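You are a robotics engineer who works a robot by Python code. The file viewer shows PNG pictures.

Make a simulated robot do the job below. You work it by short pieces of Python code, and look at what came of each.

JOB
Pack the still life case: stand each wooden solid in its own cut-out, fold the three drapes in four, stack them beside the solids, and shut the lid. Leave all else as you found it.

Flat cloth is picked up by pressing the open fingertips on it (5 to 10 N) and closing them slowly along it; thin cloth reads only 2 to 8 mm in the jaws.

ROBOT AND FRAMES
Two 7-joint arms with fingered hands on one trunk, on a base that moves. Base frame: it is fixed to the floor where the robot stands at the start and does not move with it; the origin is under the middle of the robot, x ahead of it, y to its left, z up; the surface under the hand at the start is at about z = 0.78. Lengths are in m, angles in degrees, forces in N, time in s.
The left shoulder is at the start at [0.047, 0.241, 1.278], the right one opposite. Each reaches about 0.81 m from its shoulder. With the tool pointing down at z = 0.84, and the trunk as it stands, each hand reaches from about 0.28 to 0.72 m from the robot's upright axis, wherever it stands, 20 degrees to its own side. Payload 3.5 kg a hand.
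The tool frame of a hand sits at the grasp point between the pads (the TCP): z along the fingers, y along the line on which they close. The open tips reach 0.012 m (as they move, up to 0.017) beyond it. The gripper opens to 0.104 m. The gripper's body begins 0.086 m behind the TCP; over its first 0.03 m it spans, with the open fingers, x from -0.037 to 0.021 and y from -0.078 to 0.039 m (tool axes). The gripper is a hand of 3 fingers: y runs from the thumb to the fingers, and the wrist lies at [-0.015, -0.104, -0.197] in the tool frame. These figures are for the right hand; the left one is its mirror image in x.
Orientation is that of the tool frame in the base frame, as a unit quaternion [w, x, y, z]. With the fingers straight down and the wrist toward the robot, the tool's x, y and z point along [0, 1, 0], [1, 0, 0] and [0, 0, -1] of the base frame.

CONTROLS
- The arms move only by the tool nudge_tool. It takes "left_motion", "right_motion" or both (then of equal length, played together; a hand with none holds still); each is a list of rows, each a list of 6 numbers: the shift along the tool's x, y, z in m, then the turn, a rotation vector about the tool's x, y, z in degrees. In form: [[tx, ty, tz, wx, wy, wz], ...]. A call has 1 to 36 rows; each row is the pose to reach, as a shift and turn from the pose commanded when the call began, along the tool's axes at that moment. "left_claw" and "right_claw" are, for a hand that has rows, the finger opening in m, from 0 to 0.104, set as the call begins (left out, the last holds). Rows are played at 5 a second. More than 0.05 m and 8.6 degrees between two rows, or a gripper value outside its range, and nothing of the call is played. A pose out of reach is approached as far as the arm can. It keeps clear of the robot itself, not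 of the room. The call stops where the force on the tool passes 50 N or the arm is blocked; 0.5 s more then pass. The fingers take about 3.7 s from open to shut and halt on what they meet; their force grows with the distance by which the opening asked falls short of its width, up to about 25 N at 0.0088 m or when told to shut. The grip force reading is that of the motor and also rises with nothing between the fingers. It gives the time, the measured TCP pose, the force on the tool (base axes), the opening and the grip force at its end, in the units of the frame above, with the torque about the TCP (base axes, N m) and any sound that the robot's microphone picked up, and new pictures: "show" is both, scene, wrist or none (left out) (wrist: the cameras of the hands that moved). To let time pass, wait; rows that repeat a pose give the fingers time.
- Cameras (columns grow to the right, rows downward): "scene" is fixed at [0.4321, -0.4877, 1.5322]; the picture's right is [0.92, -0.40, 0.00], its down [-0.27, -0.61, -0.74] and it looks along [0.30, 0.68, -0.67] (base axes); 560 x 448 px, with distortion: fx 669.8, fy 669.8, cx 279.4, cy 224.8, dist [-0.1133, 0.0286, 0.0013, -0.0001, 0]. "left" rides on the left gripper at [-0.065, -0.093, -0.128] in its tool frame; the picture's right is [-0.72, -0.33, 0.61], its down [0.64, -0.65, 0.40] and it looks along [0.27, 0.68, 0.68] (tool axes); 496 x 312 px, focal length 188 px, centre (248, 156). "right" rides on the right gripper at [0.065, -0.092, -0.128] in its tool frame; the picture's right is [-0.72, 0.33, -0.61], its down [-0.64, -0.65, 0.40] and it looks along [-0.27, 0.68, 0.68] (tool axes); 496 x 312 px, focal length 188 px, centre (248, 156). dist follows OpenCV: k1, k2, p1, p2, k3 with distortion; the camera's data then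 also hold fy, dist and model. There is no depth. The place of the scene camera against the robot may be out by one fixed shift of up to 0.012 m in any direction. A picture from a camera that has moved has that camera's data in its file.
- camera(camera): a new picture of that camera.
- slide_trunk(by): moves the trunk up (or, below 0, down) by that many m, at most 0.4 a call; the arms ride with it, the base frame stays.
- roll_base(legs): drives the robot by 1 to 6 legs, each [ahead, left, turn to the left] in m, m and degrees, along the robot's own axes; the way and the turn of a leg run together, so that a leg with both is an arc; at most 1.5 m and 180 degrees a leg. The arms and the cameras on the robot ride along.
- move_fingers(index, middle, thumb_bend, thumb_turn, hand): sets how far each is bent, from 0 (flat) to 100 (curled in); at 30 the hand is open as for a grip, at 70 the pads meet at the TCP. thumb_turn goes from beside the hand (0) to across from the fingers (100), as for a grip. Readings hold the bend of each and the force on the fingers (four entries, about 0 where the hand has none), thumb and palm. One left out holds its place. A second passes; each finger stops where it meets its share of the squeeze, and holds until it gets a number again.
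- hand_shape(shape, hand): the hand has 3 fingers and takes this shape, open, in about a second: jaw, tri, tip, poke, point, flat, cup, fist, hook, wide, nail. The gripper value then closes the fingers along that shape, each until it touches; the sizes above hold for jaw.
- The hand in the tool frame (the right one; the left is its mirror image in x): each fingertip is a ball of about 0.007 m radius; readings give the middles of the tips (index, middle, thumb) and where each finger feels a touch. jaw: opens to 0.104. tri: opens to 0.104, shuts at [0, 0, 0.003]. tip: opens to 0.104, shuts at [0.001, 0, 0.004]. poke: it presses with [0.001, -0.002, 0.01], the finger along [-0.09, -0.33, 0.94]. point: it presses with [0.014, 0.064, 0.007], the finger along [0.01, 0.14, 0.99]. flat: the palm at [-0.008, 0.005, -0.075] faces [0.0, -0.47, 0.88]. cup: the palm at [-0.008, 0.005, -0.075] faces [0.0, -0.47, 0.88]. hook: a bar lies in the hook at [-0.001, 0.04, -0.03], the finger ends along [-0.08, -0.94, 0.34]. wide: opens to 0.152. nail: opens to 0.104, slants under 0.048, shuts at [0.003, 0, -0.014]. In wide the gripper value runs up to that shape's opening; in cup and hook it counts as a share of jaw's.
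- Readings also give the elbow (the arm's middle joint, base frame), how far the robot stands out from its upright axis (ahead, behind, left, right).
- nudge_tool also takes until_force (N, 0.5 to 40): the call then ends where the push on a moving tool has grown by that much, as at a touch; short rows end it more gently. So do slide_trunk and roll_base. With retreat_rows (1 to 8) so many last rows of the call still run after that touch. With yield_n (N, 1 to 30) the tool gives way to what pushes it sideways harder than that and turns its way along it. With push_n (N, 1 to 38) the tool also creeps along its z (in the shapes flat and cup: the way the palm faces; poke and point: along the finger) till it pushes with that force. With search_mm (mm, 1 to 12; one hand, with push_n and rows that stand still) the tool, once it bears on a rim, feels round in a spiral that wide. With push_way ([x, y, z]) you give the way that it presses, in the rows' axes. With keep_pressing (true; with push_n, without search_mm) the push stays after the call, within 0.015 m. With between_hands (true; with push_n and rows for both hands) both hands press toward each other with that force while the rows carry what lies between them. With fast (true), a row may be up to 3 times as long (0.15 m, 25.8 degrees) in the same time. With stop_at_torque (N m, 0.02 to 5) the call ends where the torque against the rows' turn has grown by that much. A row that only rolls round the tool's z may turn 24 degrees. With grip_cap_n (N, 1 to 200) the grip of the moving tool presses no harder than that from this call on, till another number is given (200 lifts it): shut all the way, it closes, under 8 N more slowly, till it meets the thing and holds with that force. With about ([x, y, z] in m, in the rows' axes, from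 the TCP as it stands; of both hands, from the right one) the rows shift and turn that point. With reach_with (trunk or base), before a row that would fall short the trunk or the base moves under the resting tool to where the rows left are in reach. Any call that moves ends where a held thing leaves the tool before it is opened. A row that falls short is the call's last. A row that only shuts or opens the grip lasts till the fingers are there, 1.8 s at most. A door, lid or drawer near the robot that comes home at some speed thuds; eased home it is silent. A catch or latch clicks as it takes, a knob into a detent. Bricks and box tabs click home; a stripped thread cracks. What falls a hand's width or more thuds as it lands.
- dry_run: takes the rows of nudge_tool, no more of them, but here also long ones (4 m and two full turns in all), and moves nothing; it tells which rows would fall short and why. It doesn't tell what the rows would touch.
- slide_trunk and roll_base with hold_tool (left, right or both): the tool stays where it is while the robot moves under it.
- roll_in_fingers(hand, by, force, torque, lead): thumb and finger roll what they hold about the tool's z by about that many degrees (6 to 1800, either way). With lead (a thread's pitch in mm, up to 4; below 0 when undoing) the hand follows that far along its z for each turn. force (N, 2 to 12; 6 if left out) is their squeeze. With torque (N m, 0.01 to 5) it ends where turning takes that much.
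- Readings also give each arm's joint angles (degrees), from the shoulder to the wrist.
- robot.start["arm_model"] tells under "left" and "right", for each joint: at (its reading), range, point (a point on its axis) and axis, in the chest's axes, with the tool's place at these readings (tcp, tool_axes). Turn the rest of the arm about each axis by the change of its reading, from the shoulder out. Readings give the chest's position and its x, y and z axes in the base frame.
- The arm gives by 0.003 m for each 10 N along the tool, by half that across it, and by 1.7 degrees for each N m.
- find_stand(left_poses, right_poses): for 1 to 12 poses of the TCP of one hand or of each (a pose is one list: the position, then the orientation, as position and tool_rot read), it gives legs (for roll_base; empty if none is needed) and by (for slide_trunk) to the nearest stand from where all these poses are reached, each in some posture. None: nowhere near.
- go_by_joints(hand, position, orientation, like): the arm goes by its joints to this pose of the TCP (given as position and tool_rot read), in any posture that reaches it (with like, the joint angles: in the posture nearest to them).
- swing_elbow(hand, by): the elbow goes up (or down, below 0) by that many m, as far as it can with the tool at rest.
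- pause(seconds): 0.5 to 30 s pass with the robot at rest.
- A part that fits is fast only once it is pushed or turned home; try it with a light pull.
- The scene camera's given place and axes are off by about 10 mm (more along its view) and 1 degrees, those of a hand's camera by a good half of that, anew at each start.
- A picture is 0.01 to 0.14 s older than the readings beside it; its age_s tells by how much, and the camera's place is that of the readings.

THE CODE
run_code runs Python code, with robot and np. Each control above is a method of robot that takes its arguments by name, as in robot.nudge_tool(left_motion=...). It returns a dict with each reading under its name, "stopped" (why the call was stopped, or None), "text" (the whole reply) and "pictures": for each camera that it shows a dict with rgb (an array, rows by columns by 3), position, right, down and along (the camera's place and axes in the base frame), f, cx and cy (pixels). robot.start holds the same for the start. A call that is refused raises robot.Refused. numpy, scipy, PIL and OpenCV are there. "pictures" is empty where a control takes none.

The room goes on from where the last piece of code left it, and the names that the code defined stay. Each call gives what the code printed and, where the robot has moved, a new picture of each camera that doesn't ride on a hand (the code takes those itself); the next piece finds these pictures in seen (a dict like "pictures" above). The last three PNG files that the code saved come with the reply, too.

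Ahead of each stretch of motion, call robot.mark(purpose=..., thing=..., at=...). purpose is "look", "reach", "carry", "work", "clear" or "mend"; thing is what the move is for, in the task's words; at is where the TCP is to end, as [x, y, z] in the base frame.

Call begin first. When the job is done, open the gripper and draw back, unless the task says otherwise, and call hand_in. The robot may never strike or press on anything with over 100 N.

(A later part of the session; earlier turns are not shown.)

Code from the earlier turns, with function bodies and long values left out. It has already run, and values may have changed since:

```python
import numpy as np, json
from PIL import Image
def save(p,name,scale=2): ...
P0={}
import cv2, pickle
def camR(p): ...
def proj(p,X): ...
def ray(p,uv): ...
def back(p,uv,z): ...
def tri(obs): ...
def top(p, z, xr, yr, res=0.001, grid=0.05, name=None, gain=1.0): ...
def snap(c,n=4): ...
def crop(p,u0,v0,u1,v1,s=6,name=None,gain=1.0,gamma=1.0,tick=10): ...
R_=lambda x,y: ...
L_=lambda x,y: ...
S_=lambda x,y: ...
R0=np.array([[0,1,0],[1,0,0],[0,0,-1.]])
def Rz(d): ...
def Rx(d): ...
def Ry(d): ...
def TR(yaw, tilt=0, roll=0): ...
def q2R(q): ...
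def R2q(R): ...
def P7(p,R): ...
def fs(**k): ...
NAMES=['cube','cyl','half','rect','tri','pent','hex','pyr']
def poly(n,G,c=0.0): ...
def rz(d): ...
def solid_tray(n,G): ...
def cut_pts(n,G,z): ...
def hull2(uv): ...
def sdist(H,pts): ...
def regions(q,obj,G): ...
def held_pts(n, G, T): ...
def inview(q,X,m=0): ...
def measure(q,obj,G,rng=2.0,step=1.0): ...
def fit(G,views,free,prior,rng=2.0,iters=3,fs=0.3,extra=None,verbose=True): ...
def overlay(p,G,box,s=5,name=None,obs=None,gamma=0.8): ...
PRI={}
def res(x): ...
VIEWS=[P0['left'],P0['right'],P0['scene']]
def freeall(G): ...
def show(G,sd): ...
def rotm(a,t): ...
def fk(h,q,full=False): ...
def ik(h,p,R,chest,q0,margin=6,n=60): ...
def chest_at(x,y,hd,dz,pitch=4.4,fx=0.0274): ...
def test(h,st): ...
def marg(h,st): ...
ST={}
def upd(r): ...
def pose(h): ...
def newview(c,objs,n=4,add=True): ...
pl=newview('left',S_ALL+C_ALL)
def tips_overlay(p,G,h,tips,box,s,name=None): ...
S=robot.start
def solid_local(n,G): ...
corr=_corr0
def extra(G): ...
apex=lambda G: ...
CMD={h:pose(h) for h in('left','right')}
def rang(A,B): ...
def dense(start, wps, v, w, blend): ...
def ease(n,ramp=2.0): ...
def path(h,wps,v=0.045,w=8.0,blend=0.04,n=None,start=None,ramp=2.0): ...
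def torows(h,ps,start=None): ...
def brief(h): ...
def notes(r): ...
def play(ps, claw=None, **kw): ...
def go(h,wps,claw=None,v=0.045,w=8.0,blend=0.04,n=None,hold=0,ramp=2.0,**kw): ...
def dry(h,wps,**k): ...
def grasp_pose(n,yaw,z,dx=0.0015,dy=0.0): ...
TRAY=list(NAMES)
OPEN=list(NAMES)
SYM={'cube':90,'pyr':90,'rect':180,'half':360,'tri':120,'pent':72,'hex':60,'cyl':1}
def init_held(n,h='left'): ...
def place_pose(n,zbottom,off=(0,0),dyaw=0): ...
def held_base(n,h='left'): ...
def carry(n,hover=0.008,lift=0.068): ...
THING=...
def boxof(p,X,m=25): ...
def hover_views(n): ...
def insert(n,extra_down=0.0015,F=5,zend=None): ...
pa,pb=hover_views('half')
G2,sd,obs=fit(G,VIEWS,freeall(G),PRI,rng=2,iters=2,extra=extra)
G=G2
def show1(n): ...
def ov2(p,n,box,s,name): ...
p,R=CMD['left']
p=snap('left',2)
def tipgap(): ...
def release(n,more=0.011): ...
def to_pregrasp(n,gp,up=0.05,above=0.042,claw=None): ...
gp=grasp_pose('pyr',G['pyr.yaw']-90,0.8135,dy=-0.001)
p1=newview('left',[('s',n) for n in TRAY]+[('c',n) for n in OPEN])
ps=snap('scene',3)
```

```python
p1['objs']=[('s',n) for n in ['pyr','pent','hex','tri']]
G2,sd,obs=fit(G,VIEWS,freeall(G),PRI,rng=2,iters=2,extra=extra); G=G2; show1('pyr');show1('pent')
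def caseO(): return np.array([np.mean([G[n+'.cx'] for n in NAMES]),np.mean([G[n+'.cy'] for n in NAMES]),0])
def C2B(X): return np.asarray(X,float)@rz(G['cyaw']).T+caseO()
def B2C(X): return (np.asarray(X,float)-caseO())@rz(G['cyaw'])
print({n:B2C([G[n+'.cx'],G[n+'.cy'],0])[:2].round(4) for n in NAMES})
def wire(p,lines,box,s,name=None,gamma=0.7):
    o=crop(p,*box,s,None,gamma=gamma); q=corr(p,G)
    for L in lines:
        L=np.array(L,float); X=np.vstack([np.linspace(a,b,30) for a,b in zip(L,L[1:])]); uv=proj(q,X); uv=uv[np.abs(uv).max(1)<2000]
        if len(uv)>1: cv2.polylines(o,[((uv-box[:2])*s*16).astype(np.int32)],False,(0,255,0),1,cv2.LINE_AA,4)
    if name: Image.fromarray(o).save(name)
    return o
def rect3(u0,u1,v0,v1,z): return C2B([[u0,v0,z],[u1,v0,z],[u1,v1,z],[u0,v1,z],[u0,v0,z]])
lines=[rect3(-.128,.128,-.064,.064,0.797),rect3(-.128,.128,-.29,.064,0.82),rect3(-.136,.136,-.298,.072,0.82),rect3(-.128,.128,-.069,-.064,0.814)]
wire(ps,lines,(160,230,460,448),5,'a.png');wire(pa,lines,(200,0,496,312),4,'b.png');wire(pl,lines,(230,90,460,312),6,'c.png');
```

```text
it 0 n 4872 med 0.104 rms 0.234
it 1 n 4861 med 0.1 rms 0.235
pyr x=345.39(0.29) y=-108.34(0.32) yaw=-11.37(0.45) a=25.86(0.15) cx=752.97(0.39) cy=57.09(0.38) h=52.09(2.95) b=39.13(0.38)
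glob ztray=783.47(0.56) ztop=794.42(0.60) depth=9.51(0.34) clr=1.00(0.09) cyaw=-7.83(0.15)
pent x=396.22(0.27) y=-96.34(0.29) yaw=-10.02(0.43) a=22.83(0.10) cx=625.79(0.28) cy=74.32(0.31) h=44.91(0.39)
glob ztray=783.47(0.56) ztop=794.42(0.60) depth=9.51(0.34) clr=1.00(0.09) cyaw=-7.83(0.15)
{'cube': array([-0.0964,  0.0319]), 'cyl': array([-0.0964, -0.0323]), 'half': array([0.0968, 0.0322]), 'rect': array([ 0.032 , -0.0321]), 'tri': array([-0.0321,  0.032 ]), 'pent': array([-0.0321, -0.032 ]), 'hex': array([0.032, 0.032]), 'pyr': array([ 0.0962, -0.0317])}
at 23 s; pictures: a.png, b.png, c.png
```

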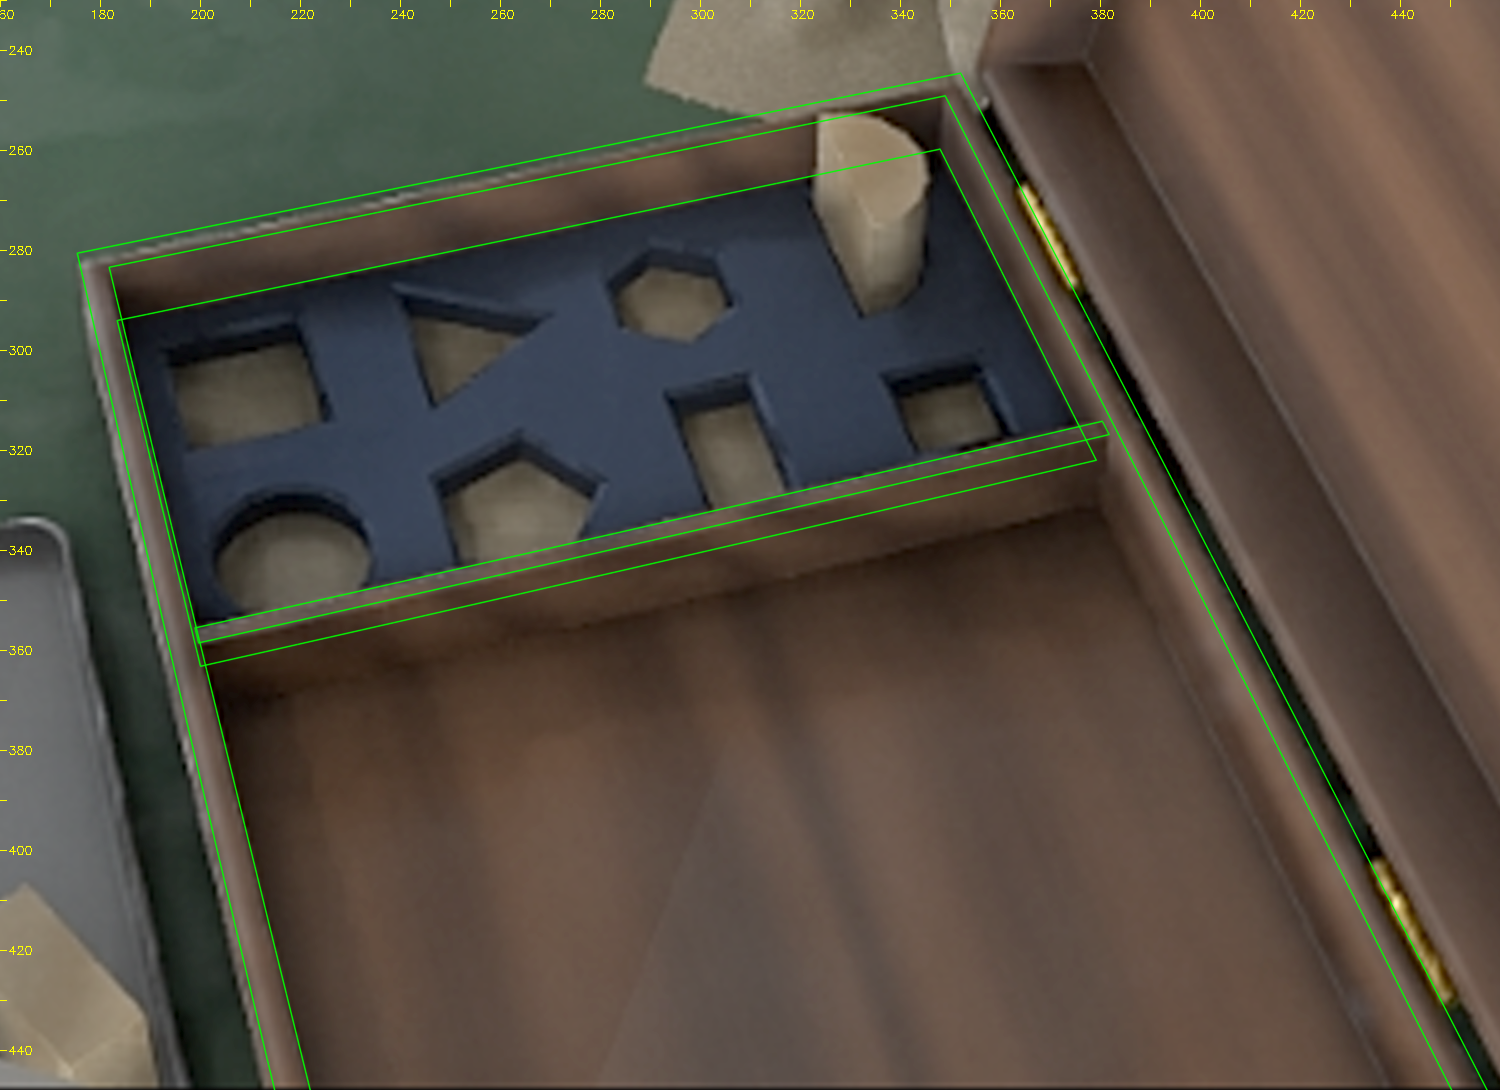

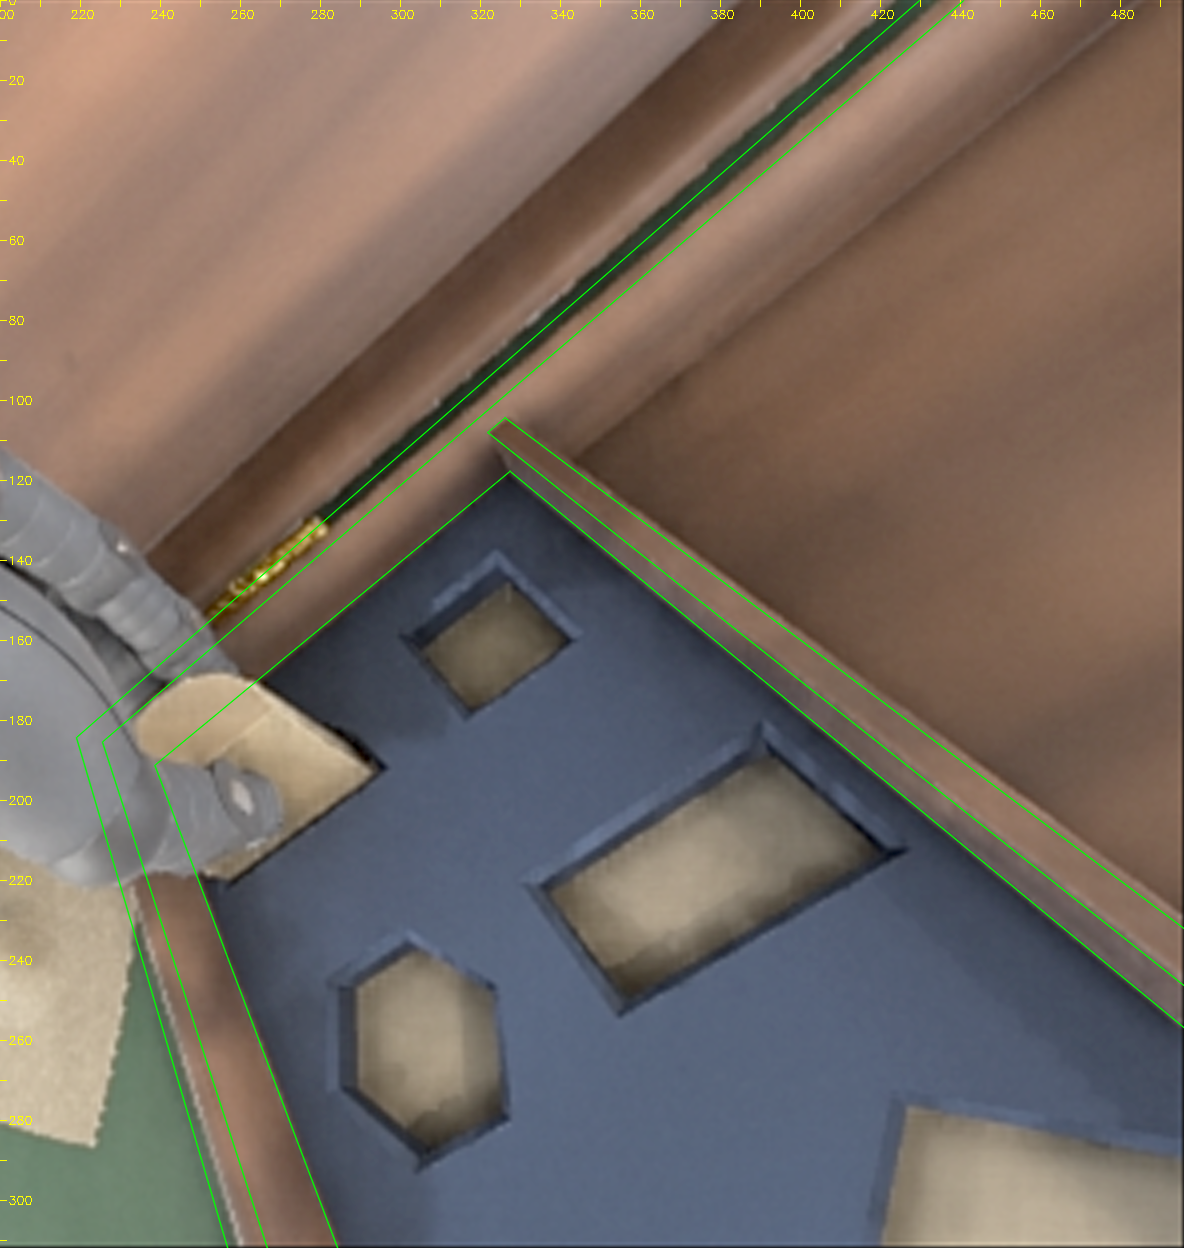

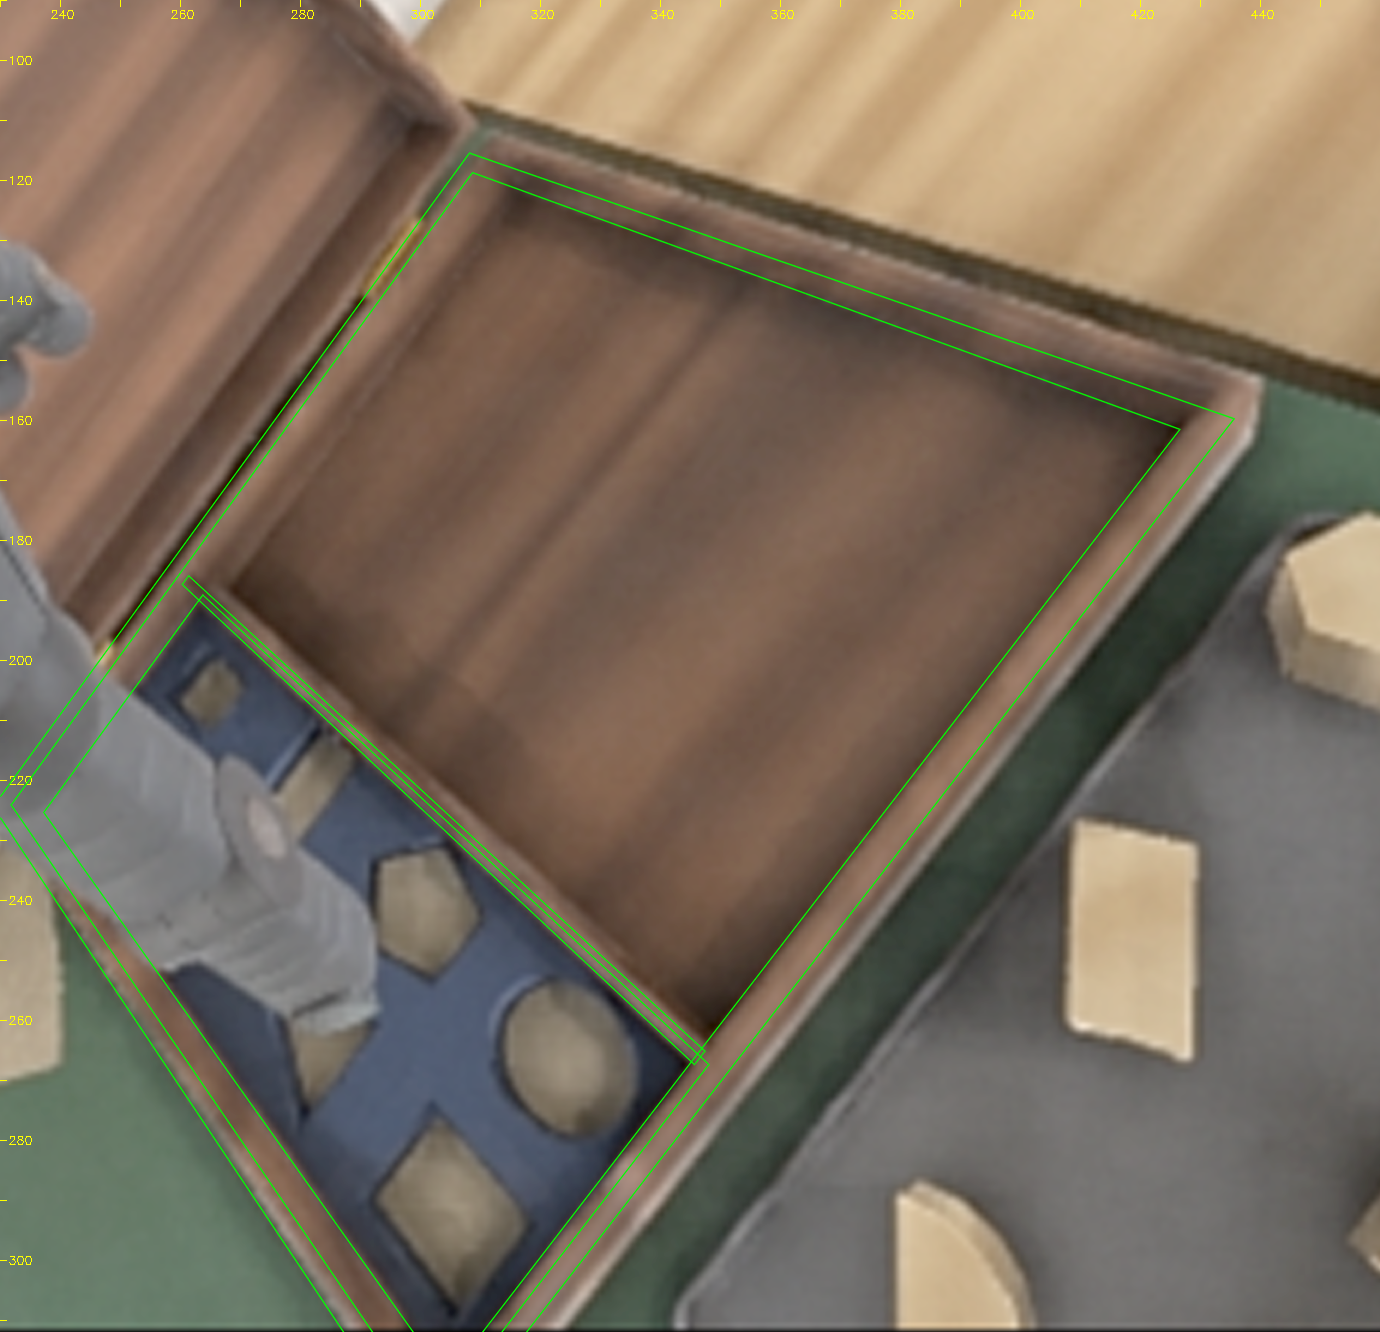

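```python
def grip(n,gp,claw,cap=14):
    e=pose('left')[0]-CMD['left'][0]
    go('left',[(gp[0]-e*[1,1,0],gp[1])],claw=claw,v=0.014)
    r=go('left',[CMD['left']],claw=0.0,n=1,grip_cap_n=cap); print('  tips',ST['left_fingertips'])
    return ST['left_grasp_force']>8 and ST['left_width']>0.01
def init_held(n,h='left',yaw_pref=0):
    p,R=pose(h); F=R@R0; yaw=np.degrees(np.arctan2(F[1,0],F[0,0]))
    t=F.T@(np.array([G[n+'.x'],G[n+'.y'],G['ztray']])-p)
    d=(G[n+'.yaw']-yaw+SYM[n]/2)%SYM[n]-SYM[n]/2
    if n=='cyl': d=0
    for i in range(3): G[n+'.ht%d'%i]=t[i]; PRI[n+'.ht%d'%i]=(t[i],[0.002,0.0015,0.0007][i])
    for i in range(3): G[n+'.hr%d'%i]=[0,0,d][i]; PRI[n+'.hr%d'%i]=([0,0,d][i],[2,3,3][i] if n!='cyl' or i<2 else 0.01)
    TRAY.remove(n)
def hover_fit(n,cuts):
    global G,sd,obs,pa,pb
    pa,pb=hover_views(n); pa['objs']=[o for o in pa['objs'] if o[0]=='h' or o[1] in cuts]
    fr=[k for k in G if k.startswith(n+'.h') and k!=n+'.h']
    G,sd,obs=fit(G,[pa,pb],fr,PRI,rng=3.5,iters=2,fs=0.8,verbose=False)
    G,sd,obs=fit(G,VIEWS,freeall(G),PRI,rng=1.8,iters=2,extra=extra)
    show1(n); held_base(n)
    X=held_pts(n,G,pose('left')); ov2(pa,n,boxof(pa,X,22),9,'a.png'); ov2(pb,n,boxof(pb,X,15),12,'b.png')
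gp=grasp_pose('pyr',G['pyr.yaw']-90,0.820,dy=-0.0005)
if grip('pyr',gp,0.038):
    init_held('pyr'); carry('pyr',hover=0.010); print(ST['left_fingertips']); hover_fit('pyr',['rect','hex','pent'])
```

```text
left t=24.7 p=[ 0.3441 -0.1086  0.8196] yaw=-101.3 err=[ 0.3  0.5 -0.4]/0.26 F=[0.9, 0.1, 0.2] w=0.0355 g=0.0 ff=[0.1, 0.0, 0.0, 0.0, 0.0, 0.0] stop=None
  ! left joints allow a turn about the tool's z of [180.0, -90.0]
left t=26.1 p=[ 0.344  -0.1087  0.8199] yaw=-101.4 err=[ 0.2  0.4 -0.1]/0.26 F=[1.0, 0.4, 0.2] w=0.0198 g=13.7 ff=[8.7, 4.1, 0.0, 0.0, 12.8, 0.0] stop=None
  ! left_mean force [0.92, 0.28, 0.43]
  ! left_touch [[-0.0057, 0.0127, 0.0039], [0.0112, 0.013, 0.0045], [-0.0002, -0.0134, 0.003]]
  ! right_mean force [-0.17, 0.07, 0.27]
  ! left joints allow a turn about the tool's z of [180.0, -90.0]
  tips [[-0.0056, 0.0173, 0.0047], [0.0102, 0.0179, 0.0042], [0.0, -0.0179, 0.0037]]
left t=29.9 p=[0.7543 0.0567 0.8393] yaw=-7.5 err=[ 0.8  1.1 -1.5]/0.33 F=[0.9, -0.2, 0.7] w=0.0192 g=13.8 ff=[9.6, 3.8, 0.0, 0.0, 13.5, 0.0] stop=None
  ! left_touch [[-0.0057, 0.0133, 0.0043], [0.0105, 0.0132, 0.0035], [-0.0011, -0.0131, 0.0031]]
  ! left joints allow a turn about the tool's z of [60.0, -50.0]
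[[-0.0044, 0.0166, 0.0047], [0.0102, 0.0179, 0.0042], [0.0, -0.0179, 0.0037]]
it 0 n 5193 med 0.097 rms 0.227
it 1 n 5204 med 0.103 rms 0.227
pyr x=345.38(0.28) y=-108.35(0.31) yaw=-11.32(0.45) a=25.85(0.15) cx=753.02(0.36) cy=57.04(0.36) h=52.09(2.96) b=39.29(0.32) ht0=-0.31(0.38) ht1=2.66(0.36) ht2=-36.08(0.48) hr0=1.17(0.58) hr1=1.43(0.73) hr2=-0.12(0.76)
glob ztray=783.29(0.51) ztop=794.27(0.53) depth=9.59(0.30) clr=1.02(0.09) cyaw=-7.84(0.14)
  base vs cut-out (mm) [1.3 2.4 9. ] yaw 0.2 tilt [ 1.3 -1.5]
at 30 s; pictures: scene, a.png, b.png
```

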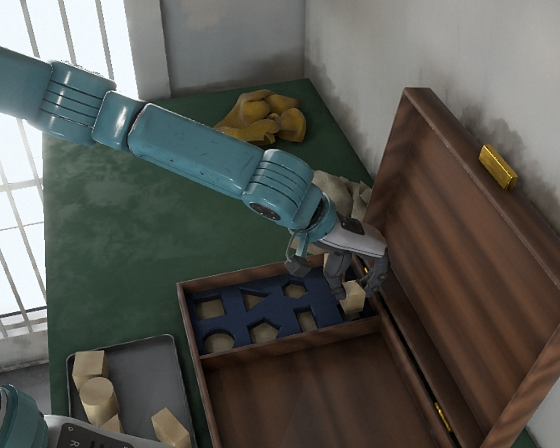

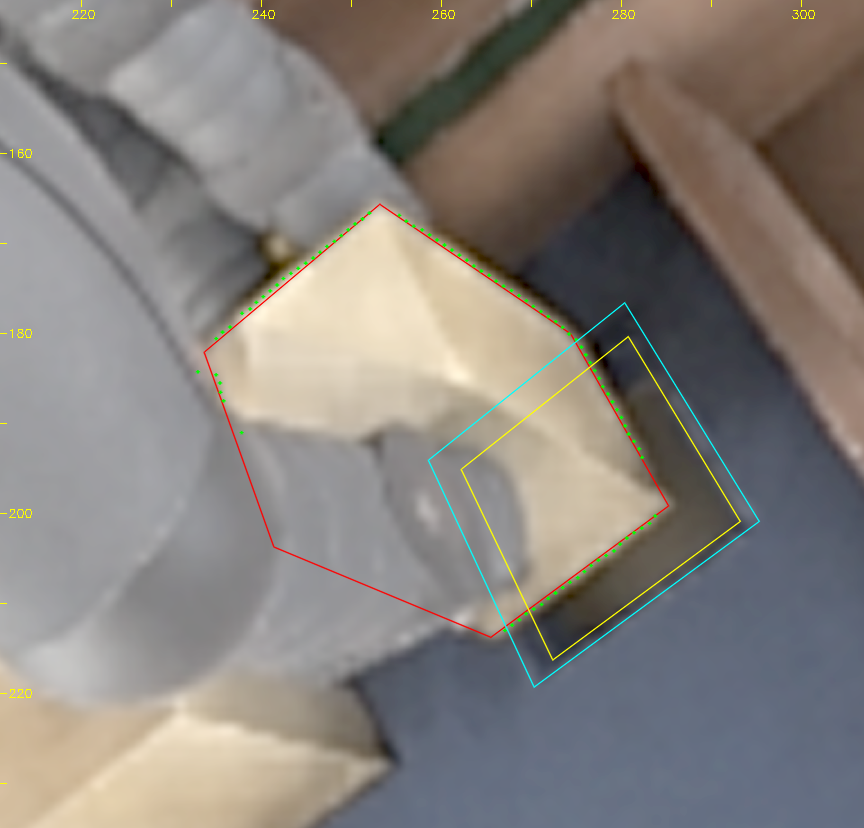

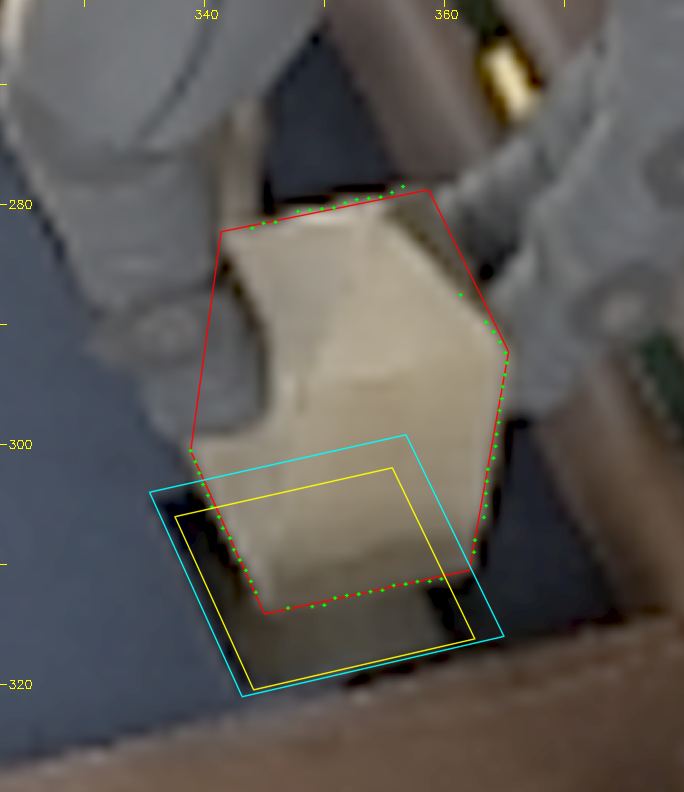

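```python
MOUNT={}
for h in('left','right'):
    p_,R_0=np.array(S[h+'_position']),q2R(S[h+'_tool_rot']); MOUNT[h]=(R_0.T@(np.array(P0[h]['position'])-p_),R_0.T@camR(P0[h]).T)
def tool_from_cam(p):
    m=MOUNT[p['cam']]; R=camR(p).T@m[1].T; return np.array(p['position'])-R@m[0],R
def refresh(h='left'):
    q=robot.camera(camera=h)['pictures'][h]; q['cam']=h; p,R=tool_from_cam(q); ST[h+'_position']=p.tolist(); ST[h+'_tool_rot']=R2q(R)
for v in VIEWS:
    if v['cam']=='left':
        a=tool_from_cam(v); b=v['T']['left']; print(v.get('vid'),((a[0]-b[0])*1000).round(2),round(rang(a[1],b[1]),2))
refresh(); brief('left')
for v in (pa,pb):
    v['objs']=[(o[0],o[1],pose('left')+(pa['vid'],)) if o[0]=='h' else o for o in v['objs']]
G,sd,obs=fit(G,VIEWS,freeall(G),PRI,rng=1.8,iters=2,extra=extra); show1('pyr'); held_base('pyr')
```

```text
None [0. 0. 0.] 0.0
3 [ 0.03  0.58 -0.13] 0.08
6 [ 1.16  1.28 -0.18] 0.06
7 [-0.07  0.37 -0.14] 0.12
9 [ 0.04  0.26 -0.18] 0.1
11 [ 0.41  1.33 -0.08] 0.06
12 [ 0.12  0.4  -0.17] 0.04
left t=29.9 p=[0.7544 0.0571 0.8391] yaw=-7.5 err=[ 0.9  1.5 -1.7]/0.36 F=[0.9, -0.2, 0.7] w=0.0192 g=13.8 ff=[9.6, 3.8, 0.0, 0.0, 13.5, 0.0] stop=None
it 0 n 5204 med 0.098 rms 0.23
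it 1 n 5207 med 0.099 rms 0.227
pyr x=345.39(0.28) y=-108.36(0.31) yaw=-11.33(0.45) a=25.86(0.15) cx=753.03(0.36) cy=57.07(0.36) h=52.09(2.95) b=39.29(0.32) ht0=-0.33(0.38) ht1=2.29(0.36) ht2=-36.01(0.48) hr0=1.07(0.56) hr1=1.50(0.73) hr2=-0.21(0.76)
glob ztray=783.25(0.51) ztop=794.25(0.53) depth=9.60(0.30) clr=1.02(0.09) cyaw=-7.84(0.14)
  base vs cut-out (mm) [1.4 2.4 8.9] yaw 0.1 tilt [ 1.4 -1.4]
at 30 s; pictures: none, as the robot has not moved
```

```python
def insert(n,zend=None,F=9,ke=0.7):
    e=(pose('left')[0]-CMD['left'][0])*ke
    a=place_pose(n,G['ztop']+0.0045); b=place_pose(n,G['ztop']-G['depth']-0.001 if zend is None else zend)
    r=go('left',[(a[0]-e,a[1],0.001),(b[0]-e,b[1])],v=0.0035,ramp=1.0,until_force=F); refresh(); held_base(n); return r
r=insert('pyr',zend=G['ztop']-0.0055)
p=snap('left',2);crop(p,200,130,360,260,7,'a.png');
```

```text
left t=31.4 p=[0.7521 0.0554 0.825 ] yaw=-7.5 err=[ 0.5  0.9 -1. ]/0.40 F=[0.9, 0.1, 0.8] w=0.0192 g=14.0 ff=[9.7, 3.8, 0.1, 0.0, 13.5, 0.1] stop=None
  ! left_touch [[-0.0053, 0.013, 0.0038], [0.0107, 0.013, 0.0038], [0.0, -0.0127, 0.0031]]
  ! left joints allow a turn about the tool's z of [30.0, -50.0]
  base vs cut-out (mm) [-0.4  0.3 -5.4] yaw 0.1 tilt [ 0.4 -0.1]
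at 31 s; pictures: scene, a.png
```

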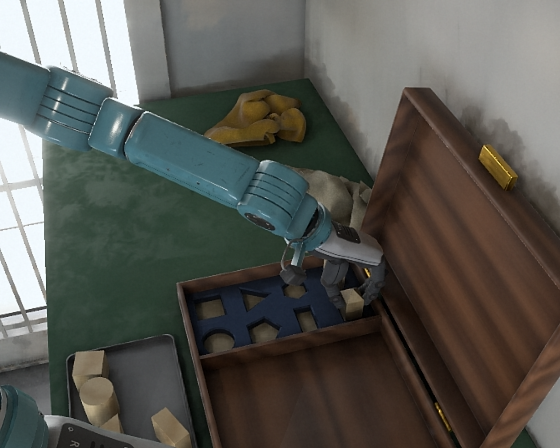

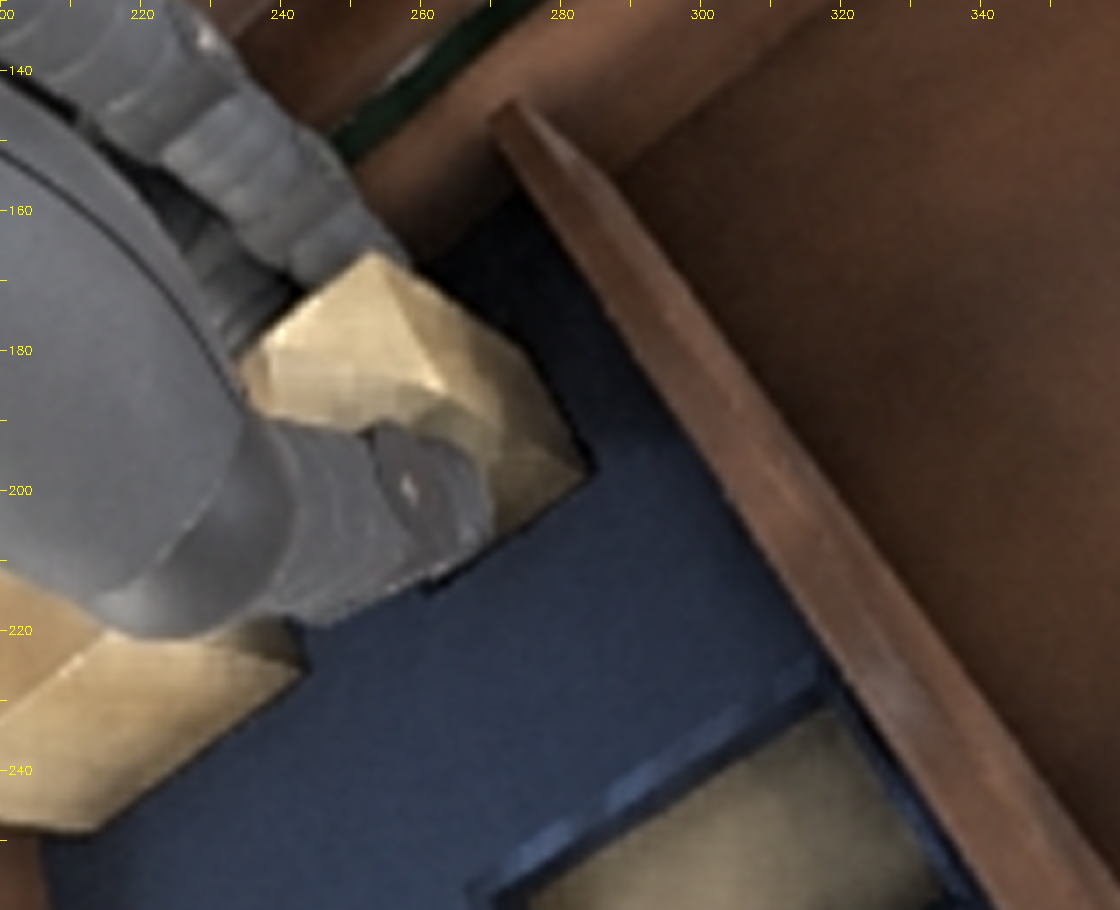

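```python
release('pyr',0.009)
def gz(n,below=0.010): return G['ztray']+G[n+'.h']-below+0.0035
for yw in (G['hex.yaw'],G['hex.yaw']-120):
    gp=grasp_pose('hex',yw,gz('hex')); p,R=CMD['left']
    r=dry('left',[(np.r_[p[:2],0.883],R,0.022),(np.r_[gp[0][:2],0.883],gp[1],0.02),gp])
    if r['text'].startswith('every'): break
to_pregrasp('hex',gp); print(ST['left_joint angles'])
def pre_view(n,objs):
    global G,sd,obs,p1
    p1=newview('left',[('s',m) for m in objs])
    G,sd,obs=fit(G,VIEWS,freeall(G),PRI,rng=2,iters=2,extra=extra); show1(n)
    overlay(p1,G,(120,60,420,312),4,'a.png',obs)
pre_view('hex',['hex'])
ps=snap('scene',3);crop(ps,170,230,390,370,5,'b.png',gamma=0.8);
```

```text
left t=32.6 p=[0.752  0.0552 0.8254] yaw=-7.5 err=[ 0.4  0.7 -0.6]/0.40 F=[0.7, 0.2, 0.9] w=0.0274 g=0.1 ff=[0.1, 0.2, 0.0, 0.0, 0.1, 0.0] stop=None
  ! left_mean force [0.98, 0.18, 0.67]
  ! right_mean force [-0.25, -0.13, 0.27]
  ! left joints allow a turn about the tool's z of [30.0, -50.0]
  tips [[-0.005, 0.0228, 0.0052], [0.0107, 0.0223, 0.0035], [0.0003, -0.023, 0.0029]]
13 rows: every row is in reach
left fingertips at the last pose, as now bent (base frame): [[0.47, -0.132, 0.82], [0.462, -0.118, 0.821], [0.428, -0.15, 0.822]]
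left t=35.5 p=[ 0.4477 -0.1386  0.8671] yaw=29.3 err=[ 0.3  0.5 -0.6]/0.11 F=[1.4, -0.6, 0.5] w=0.0291 g=0.1 ff=[0.1, 0.0, 0.0, 0.1, 0.0, 0.0] stop=None
  ! left joints allow a turn about the tool's z of [120.0, -40.0]
[53.8, -7.6, -82.5, 72.5, 19.2, -113.2, 126.7]
it 0 n 5299 med 0.097 rms 0.237
it 1 n 5299 med 0.099 rms 0.236
hex x=446.80(0.25) y=-137.73(0.26) yaw=29.72(0.58) a=18.45(0.08) cx=698.00(0.29) cy=129.05(0.29) h=48.88(0.28)
glob ztray=783.28(0.49) ztop=794.29(0.52) depth=9.64(0.30) clr=1.01(0.09) cyaw=-7.82(0.13)
at 36 s; pictures: scene, a.png, b.png
```

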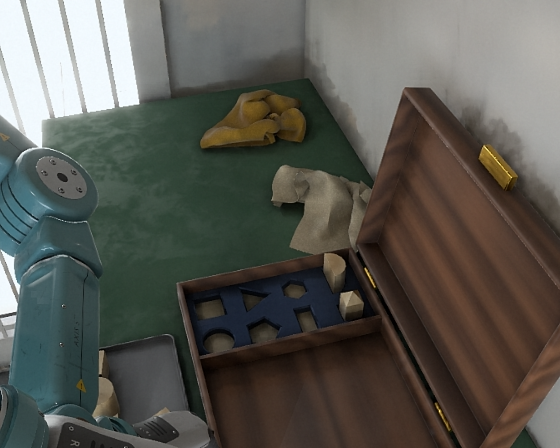

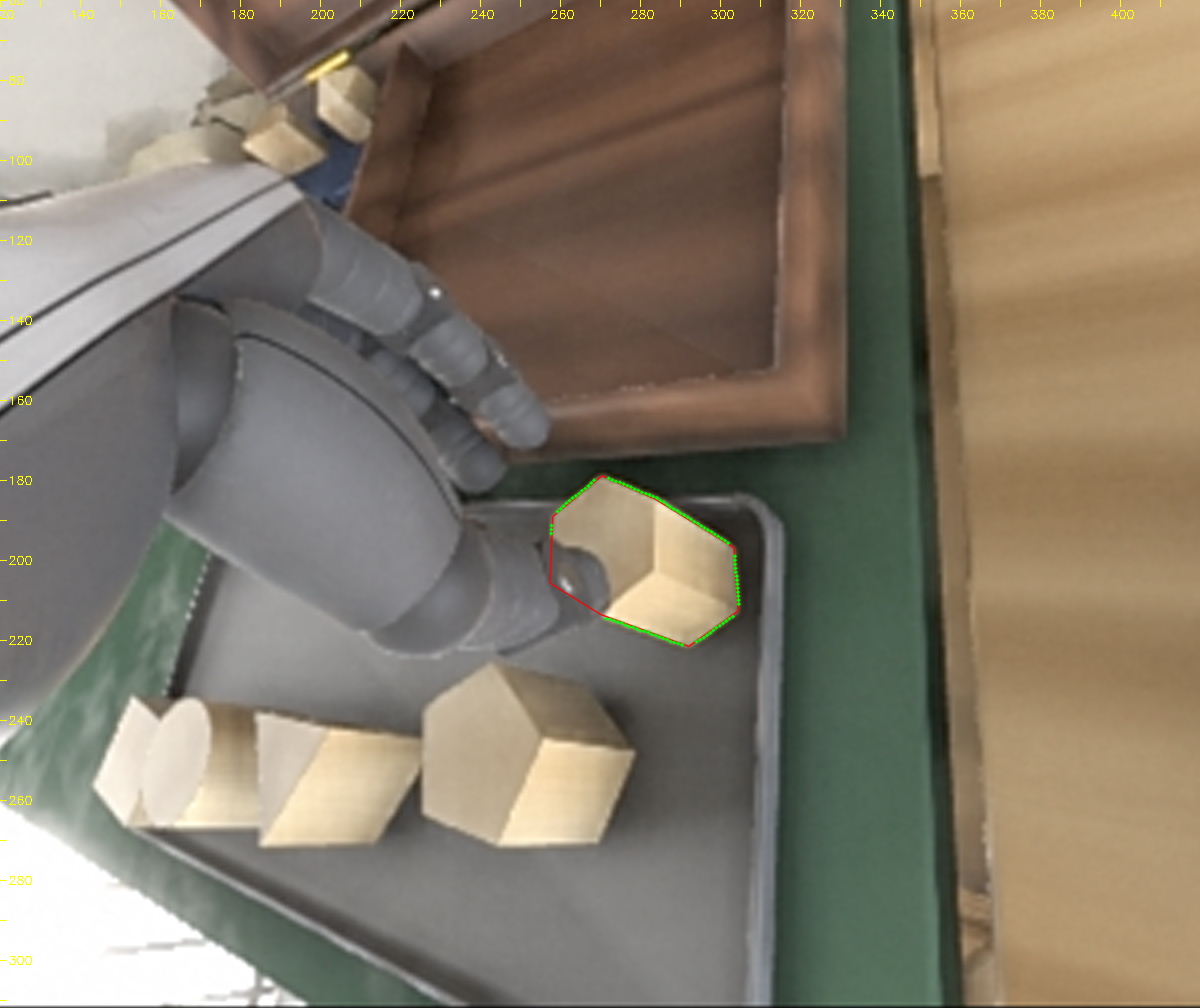

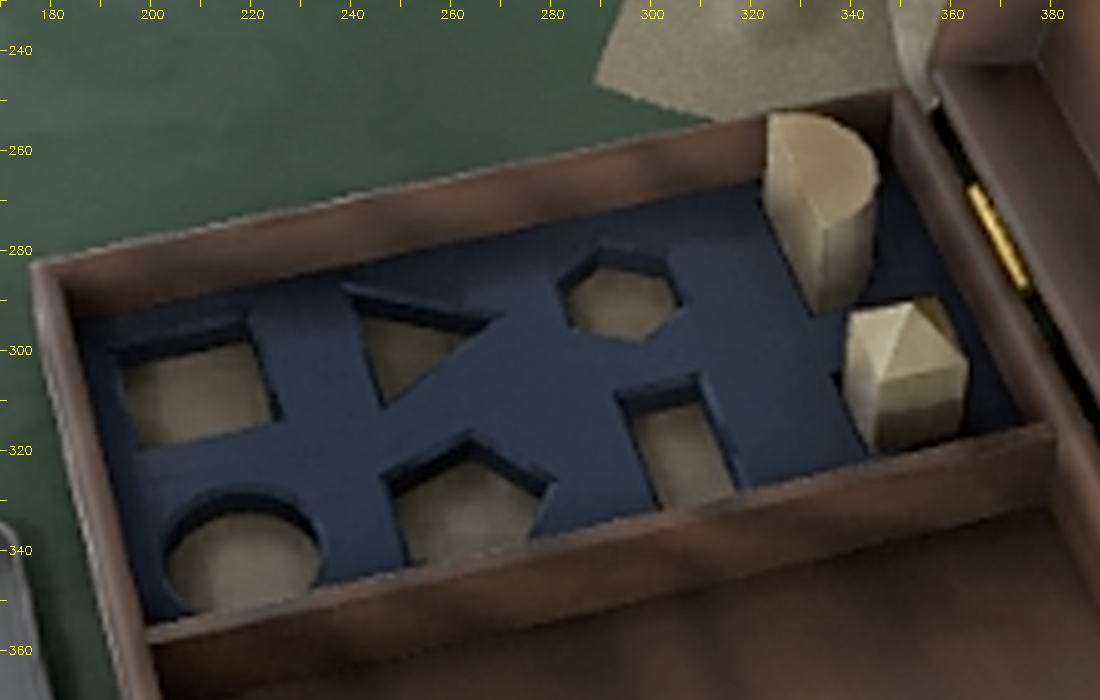

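```python
def carry(n,hover=0.009,lift=0.068):
    p,R=CMD['left']; tp,tR=place_pose(n,G['ztop']+hover); zc=p[2]+lift
    wps=[(np.r_[p[:2],zc+0.008],R,0.025),(np.r_[tp[:2],zc+0.008],tR,0.022),(tp,tR)]
    r=dry('left',wps,v=0.04)
    if not r['text'].startswith('every'): return None
    robot.mark(purpose='carry',thing=THING[n],at=place_pose(n,G['ztop']-G['depth'])[0].tolist())
    r=go('left',wps,v=0.04); refresh(); return r
gp=grasp_pose('hex',G['hex.yaw'],gz('hex'),dx=0.0025)
if grip('hex',gp,0.043):
    init_held('hex')
    if carry('hex'): print(ST['left_fingertips']); hover_fit('hex',['rect','pent','cyl','tri'])
```

```text
left t=37.1 p=[ 0.448  -0.1396  0.8253] yaw=29.7 err=[ 0.3  0.8 -0.4]/0.36 F=[1.0, -0.3, 0.8] w=0.0398 g=0.1 ff=[0.1, 0.0, 0.0, 0.1, 0.0, 0.0] stop=None
  ! left joints allow a turn about the tool's z of [130.0, -30.0]
left t=38.4 p=[ 0.4481 -0.1395  0.8253] yaw=29.7 err=[ 0.4  0.9 -0.4]/0.36 F=[1.0, -0.3, 0.8] w=0.0268 g=14.6 ff=[7.9, 4.7, 0.0, 0.1, 12.6, 0.0] stop=None
  ! left_mean force [0.92, -0.31, 0.76]
  ! left_touch [[-0.006, 0.0164, 0.0037], [0.0114, 0.0152, 0.0035], [0.0001, -0.0159, 0.0024]]
  ! right_mean force [-0.39, 0.1, 0.4]
  ! left joints allow a turn about the tool's z of [130.0, -30.0]
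  tips [[-0.0058, 0.0212, 0.004], [0.0113, 0.0211, 0.004], [0.0, -0.0205, 0.0033]]
15 rows: every row is in reach
left fingertips at the last pose, as now bent (base frame): [[0.718, 0.119, 0.841], [0.72, 0.136, 0.841], [0.677, 0.131, 0.842]]
left t=41.9 p=[0.698  0.128  0.8443] yaw=-7.7 err=[ 0.1  0.9 -1. ]/0.34 F=[0.6, 0.0, 0.2] w=0.0266 g=13.5 ff=[8.0, 4.9, 0.0, 0.1, 12.8, 0.0] stop=None
  ! left_touch [[-0.0059, 0.0156, 0.0039], [0.0101, 0.016, 0.004], [-0.0006, -0.0167, 0.0031]]
  ! left joints allow a turn about the tool's z of [30.0, -100.0]
[[-0.0058, 0.0212, 0.004], [0.0113, 0.0211, 0.004], [0.0, -0.0205, 0.0033]]
it 0 n 5735 med 0.099 rms 0.231
it 1 n 5721 med 0.1 rms 0.227
hex x=446.80(0.24) y=-137.80(0.25) yaw=29.76(0.57) a=18.47(0.08) cx=698.01(0.28) cy=128.98(0.28) h=48.99(0.25) ht0=0.19(0.34) ht1=1.88(0.35) ht2=-41.63(0.44) hr0=-0.37(0.40) hr1=0.70(0.47) hr2=1.29(0.82)
glob ztray=782.98(0.44) ztop=794.04(0.46) depth=9.71(0.26) clr=1.00(0.08) cyaw=-7.82(0.12)
  base vs cut-out (mm) [0.3 1.3 8.5] yaw 1.4 tilt [1.1 0.2]
at 42 s; pictures: scene, a.png, b.png
```

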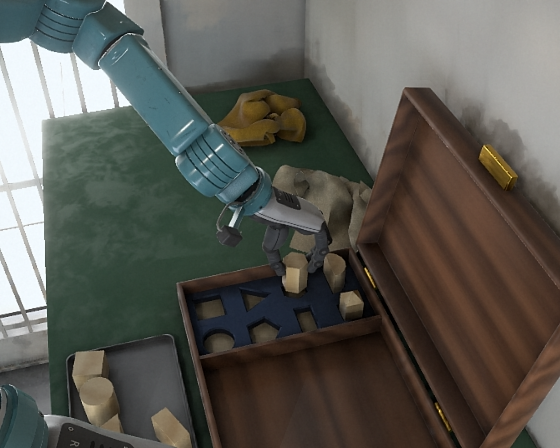

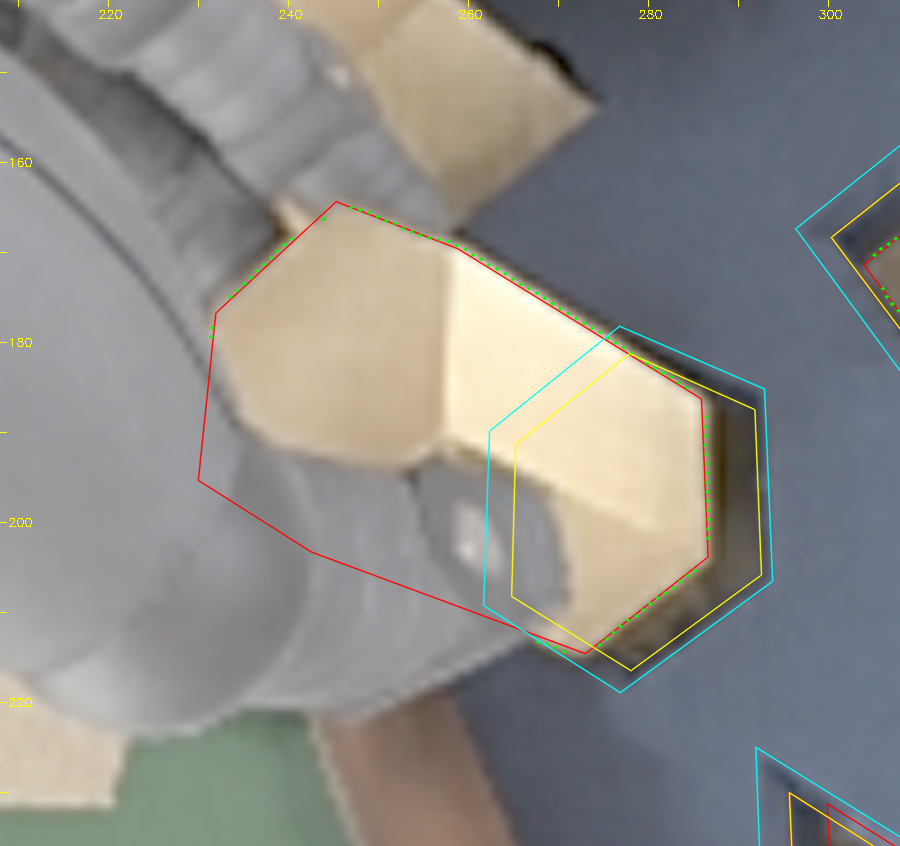

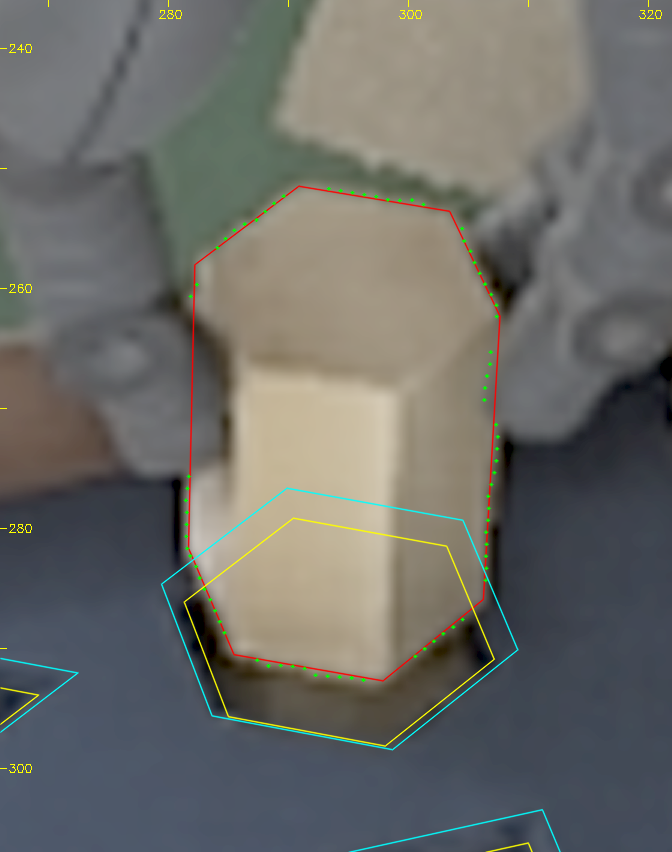

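```python
def seat(n,**k):
    insert(n,**k); b=held_base(n); return b[2]<G['ztop']-0.006
if seat('hex',zend=G['ztop']-0.009):
    release('hex',0.010)
    gp=grasp_pose('rect',G['rect.yaw'],gz('rect',0.009),dx=0.001)
    to_pregrasp('rect',gp); pre_view('rect',['rect'])
    ps=snap('scene',3);crop(ps,170,230,390,370,5,'b.png',gamma=0.8)
```

```text
left t=43.6 p=[0.697  0.1265 0.827 ] yaw=-9.0 err=[ 0.1  0.4 -0.4]/0.41 F=[0.4, -0.2, 2.4] w=0.0266 g=13.6 ff=[8.1, 4.9, 0.0, 0.1, 13.3, 0.0] stop=None
  ! left_touch [[-0.0058, 0.0166, 0.0042], [0.0105, 0.016, 0.0039], [0.0001, -0.016, 0.0033]]
  ! left joints allow a turn about the tool's z of [30.0, -100.0]
  base vs cut-out (mm) [-0.2 -0.1 -8.8] yaw 0.1 tilt [ 0.4 -0. ]
  base vs cut-out (mm) [-0.2 -0.1 -8.8] yaw 0.1 tilt [ 0.4 -0. ]
left t=44.7 p=[0.6968 0.1267 0.8266] yaw=-9.0 err=[-0.1  0.6 -0.8]/0.41 F=[1.0, -0.5, 1.0] w=0.0356 g=0.1 ff=[0.1, 0.0, 0.1, 0.1, 0.1, 0.1] stop=None
  ! left_mean force [1.02, -0.42, 1.53]
  ! right_mean force [-0.17, -0.07, 0.27]
  ! left joints allow a turn about the tool's z of [30.0, -100.0]
  tips [[-0.0056, 0.0259, 0.0037], [0.0103, 0.0267, 0.0036], [0.0002, -0.0259, 0.0027]]
left t=47.1 p=[ 0.46   -0.0371  0.8619] yaw=18.1 err=[ 0.3  0.  -0.7]/0.36 F=[0.4, 0.4, -0.4] w=0.0357 g=0.0 ff=[0.1, 0.0, 0.0, 0.0, 0.0, 0.0] stop=None
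  ! left joints allow a turn about the tool's z of [120.0, -50.0]
it 0 n 5836 med 0.098 rms 0.236
it 1 n 5839 med 0.099 rms 0.238
rect x=459.44(0.20) y=-36.19(0.21) yaw=18.16(0.17) a=21.89(0.13) cx=689.36(0.25) cy=65.50(0.25) h=43.09(0.23) b=47.86(0.16)
glob ztray=782.98(0.43) ztop=794.05(0.45) depth=9.72(0.26) clr=1.01(0.08) cyaw=-7.82(0.12)
at 47 s; pictures: scene, a.png, b.png
```

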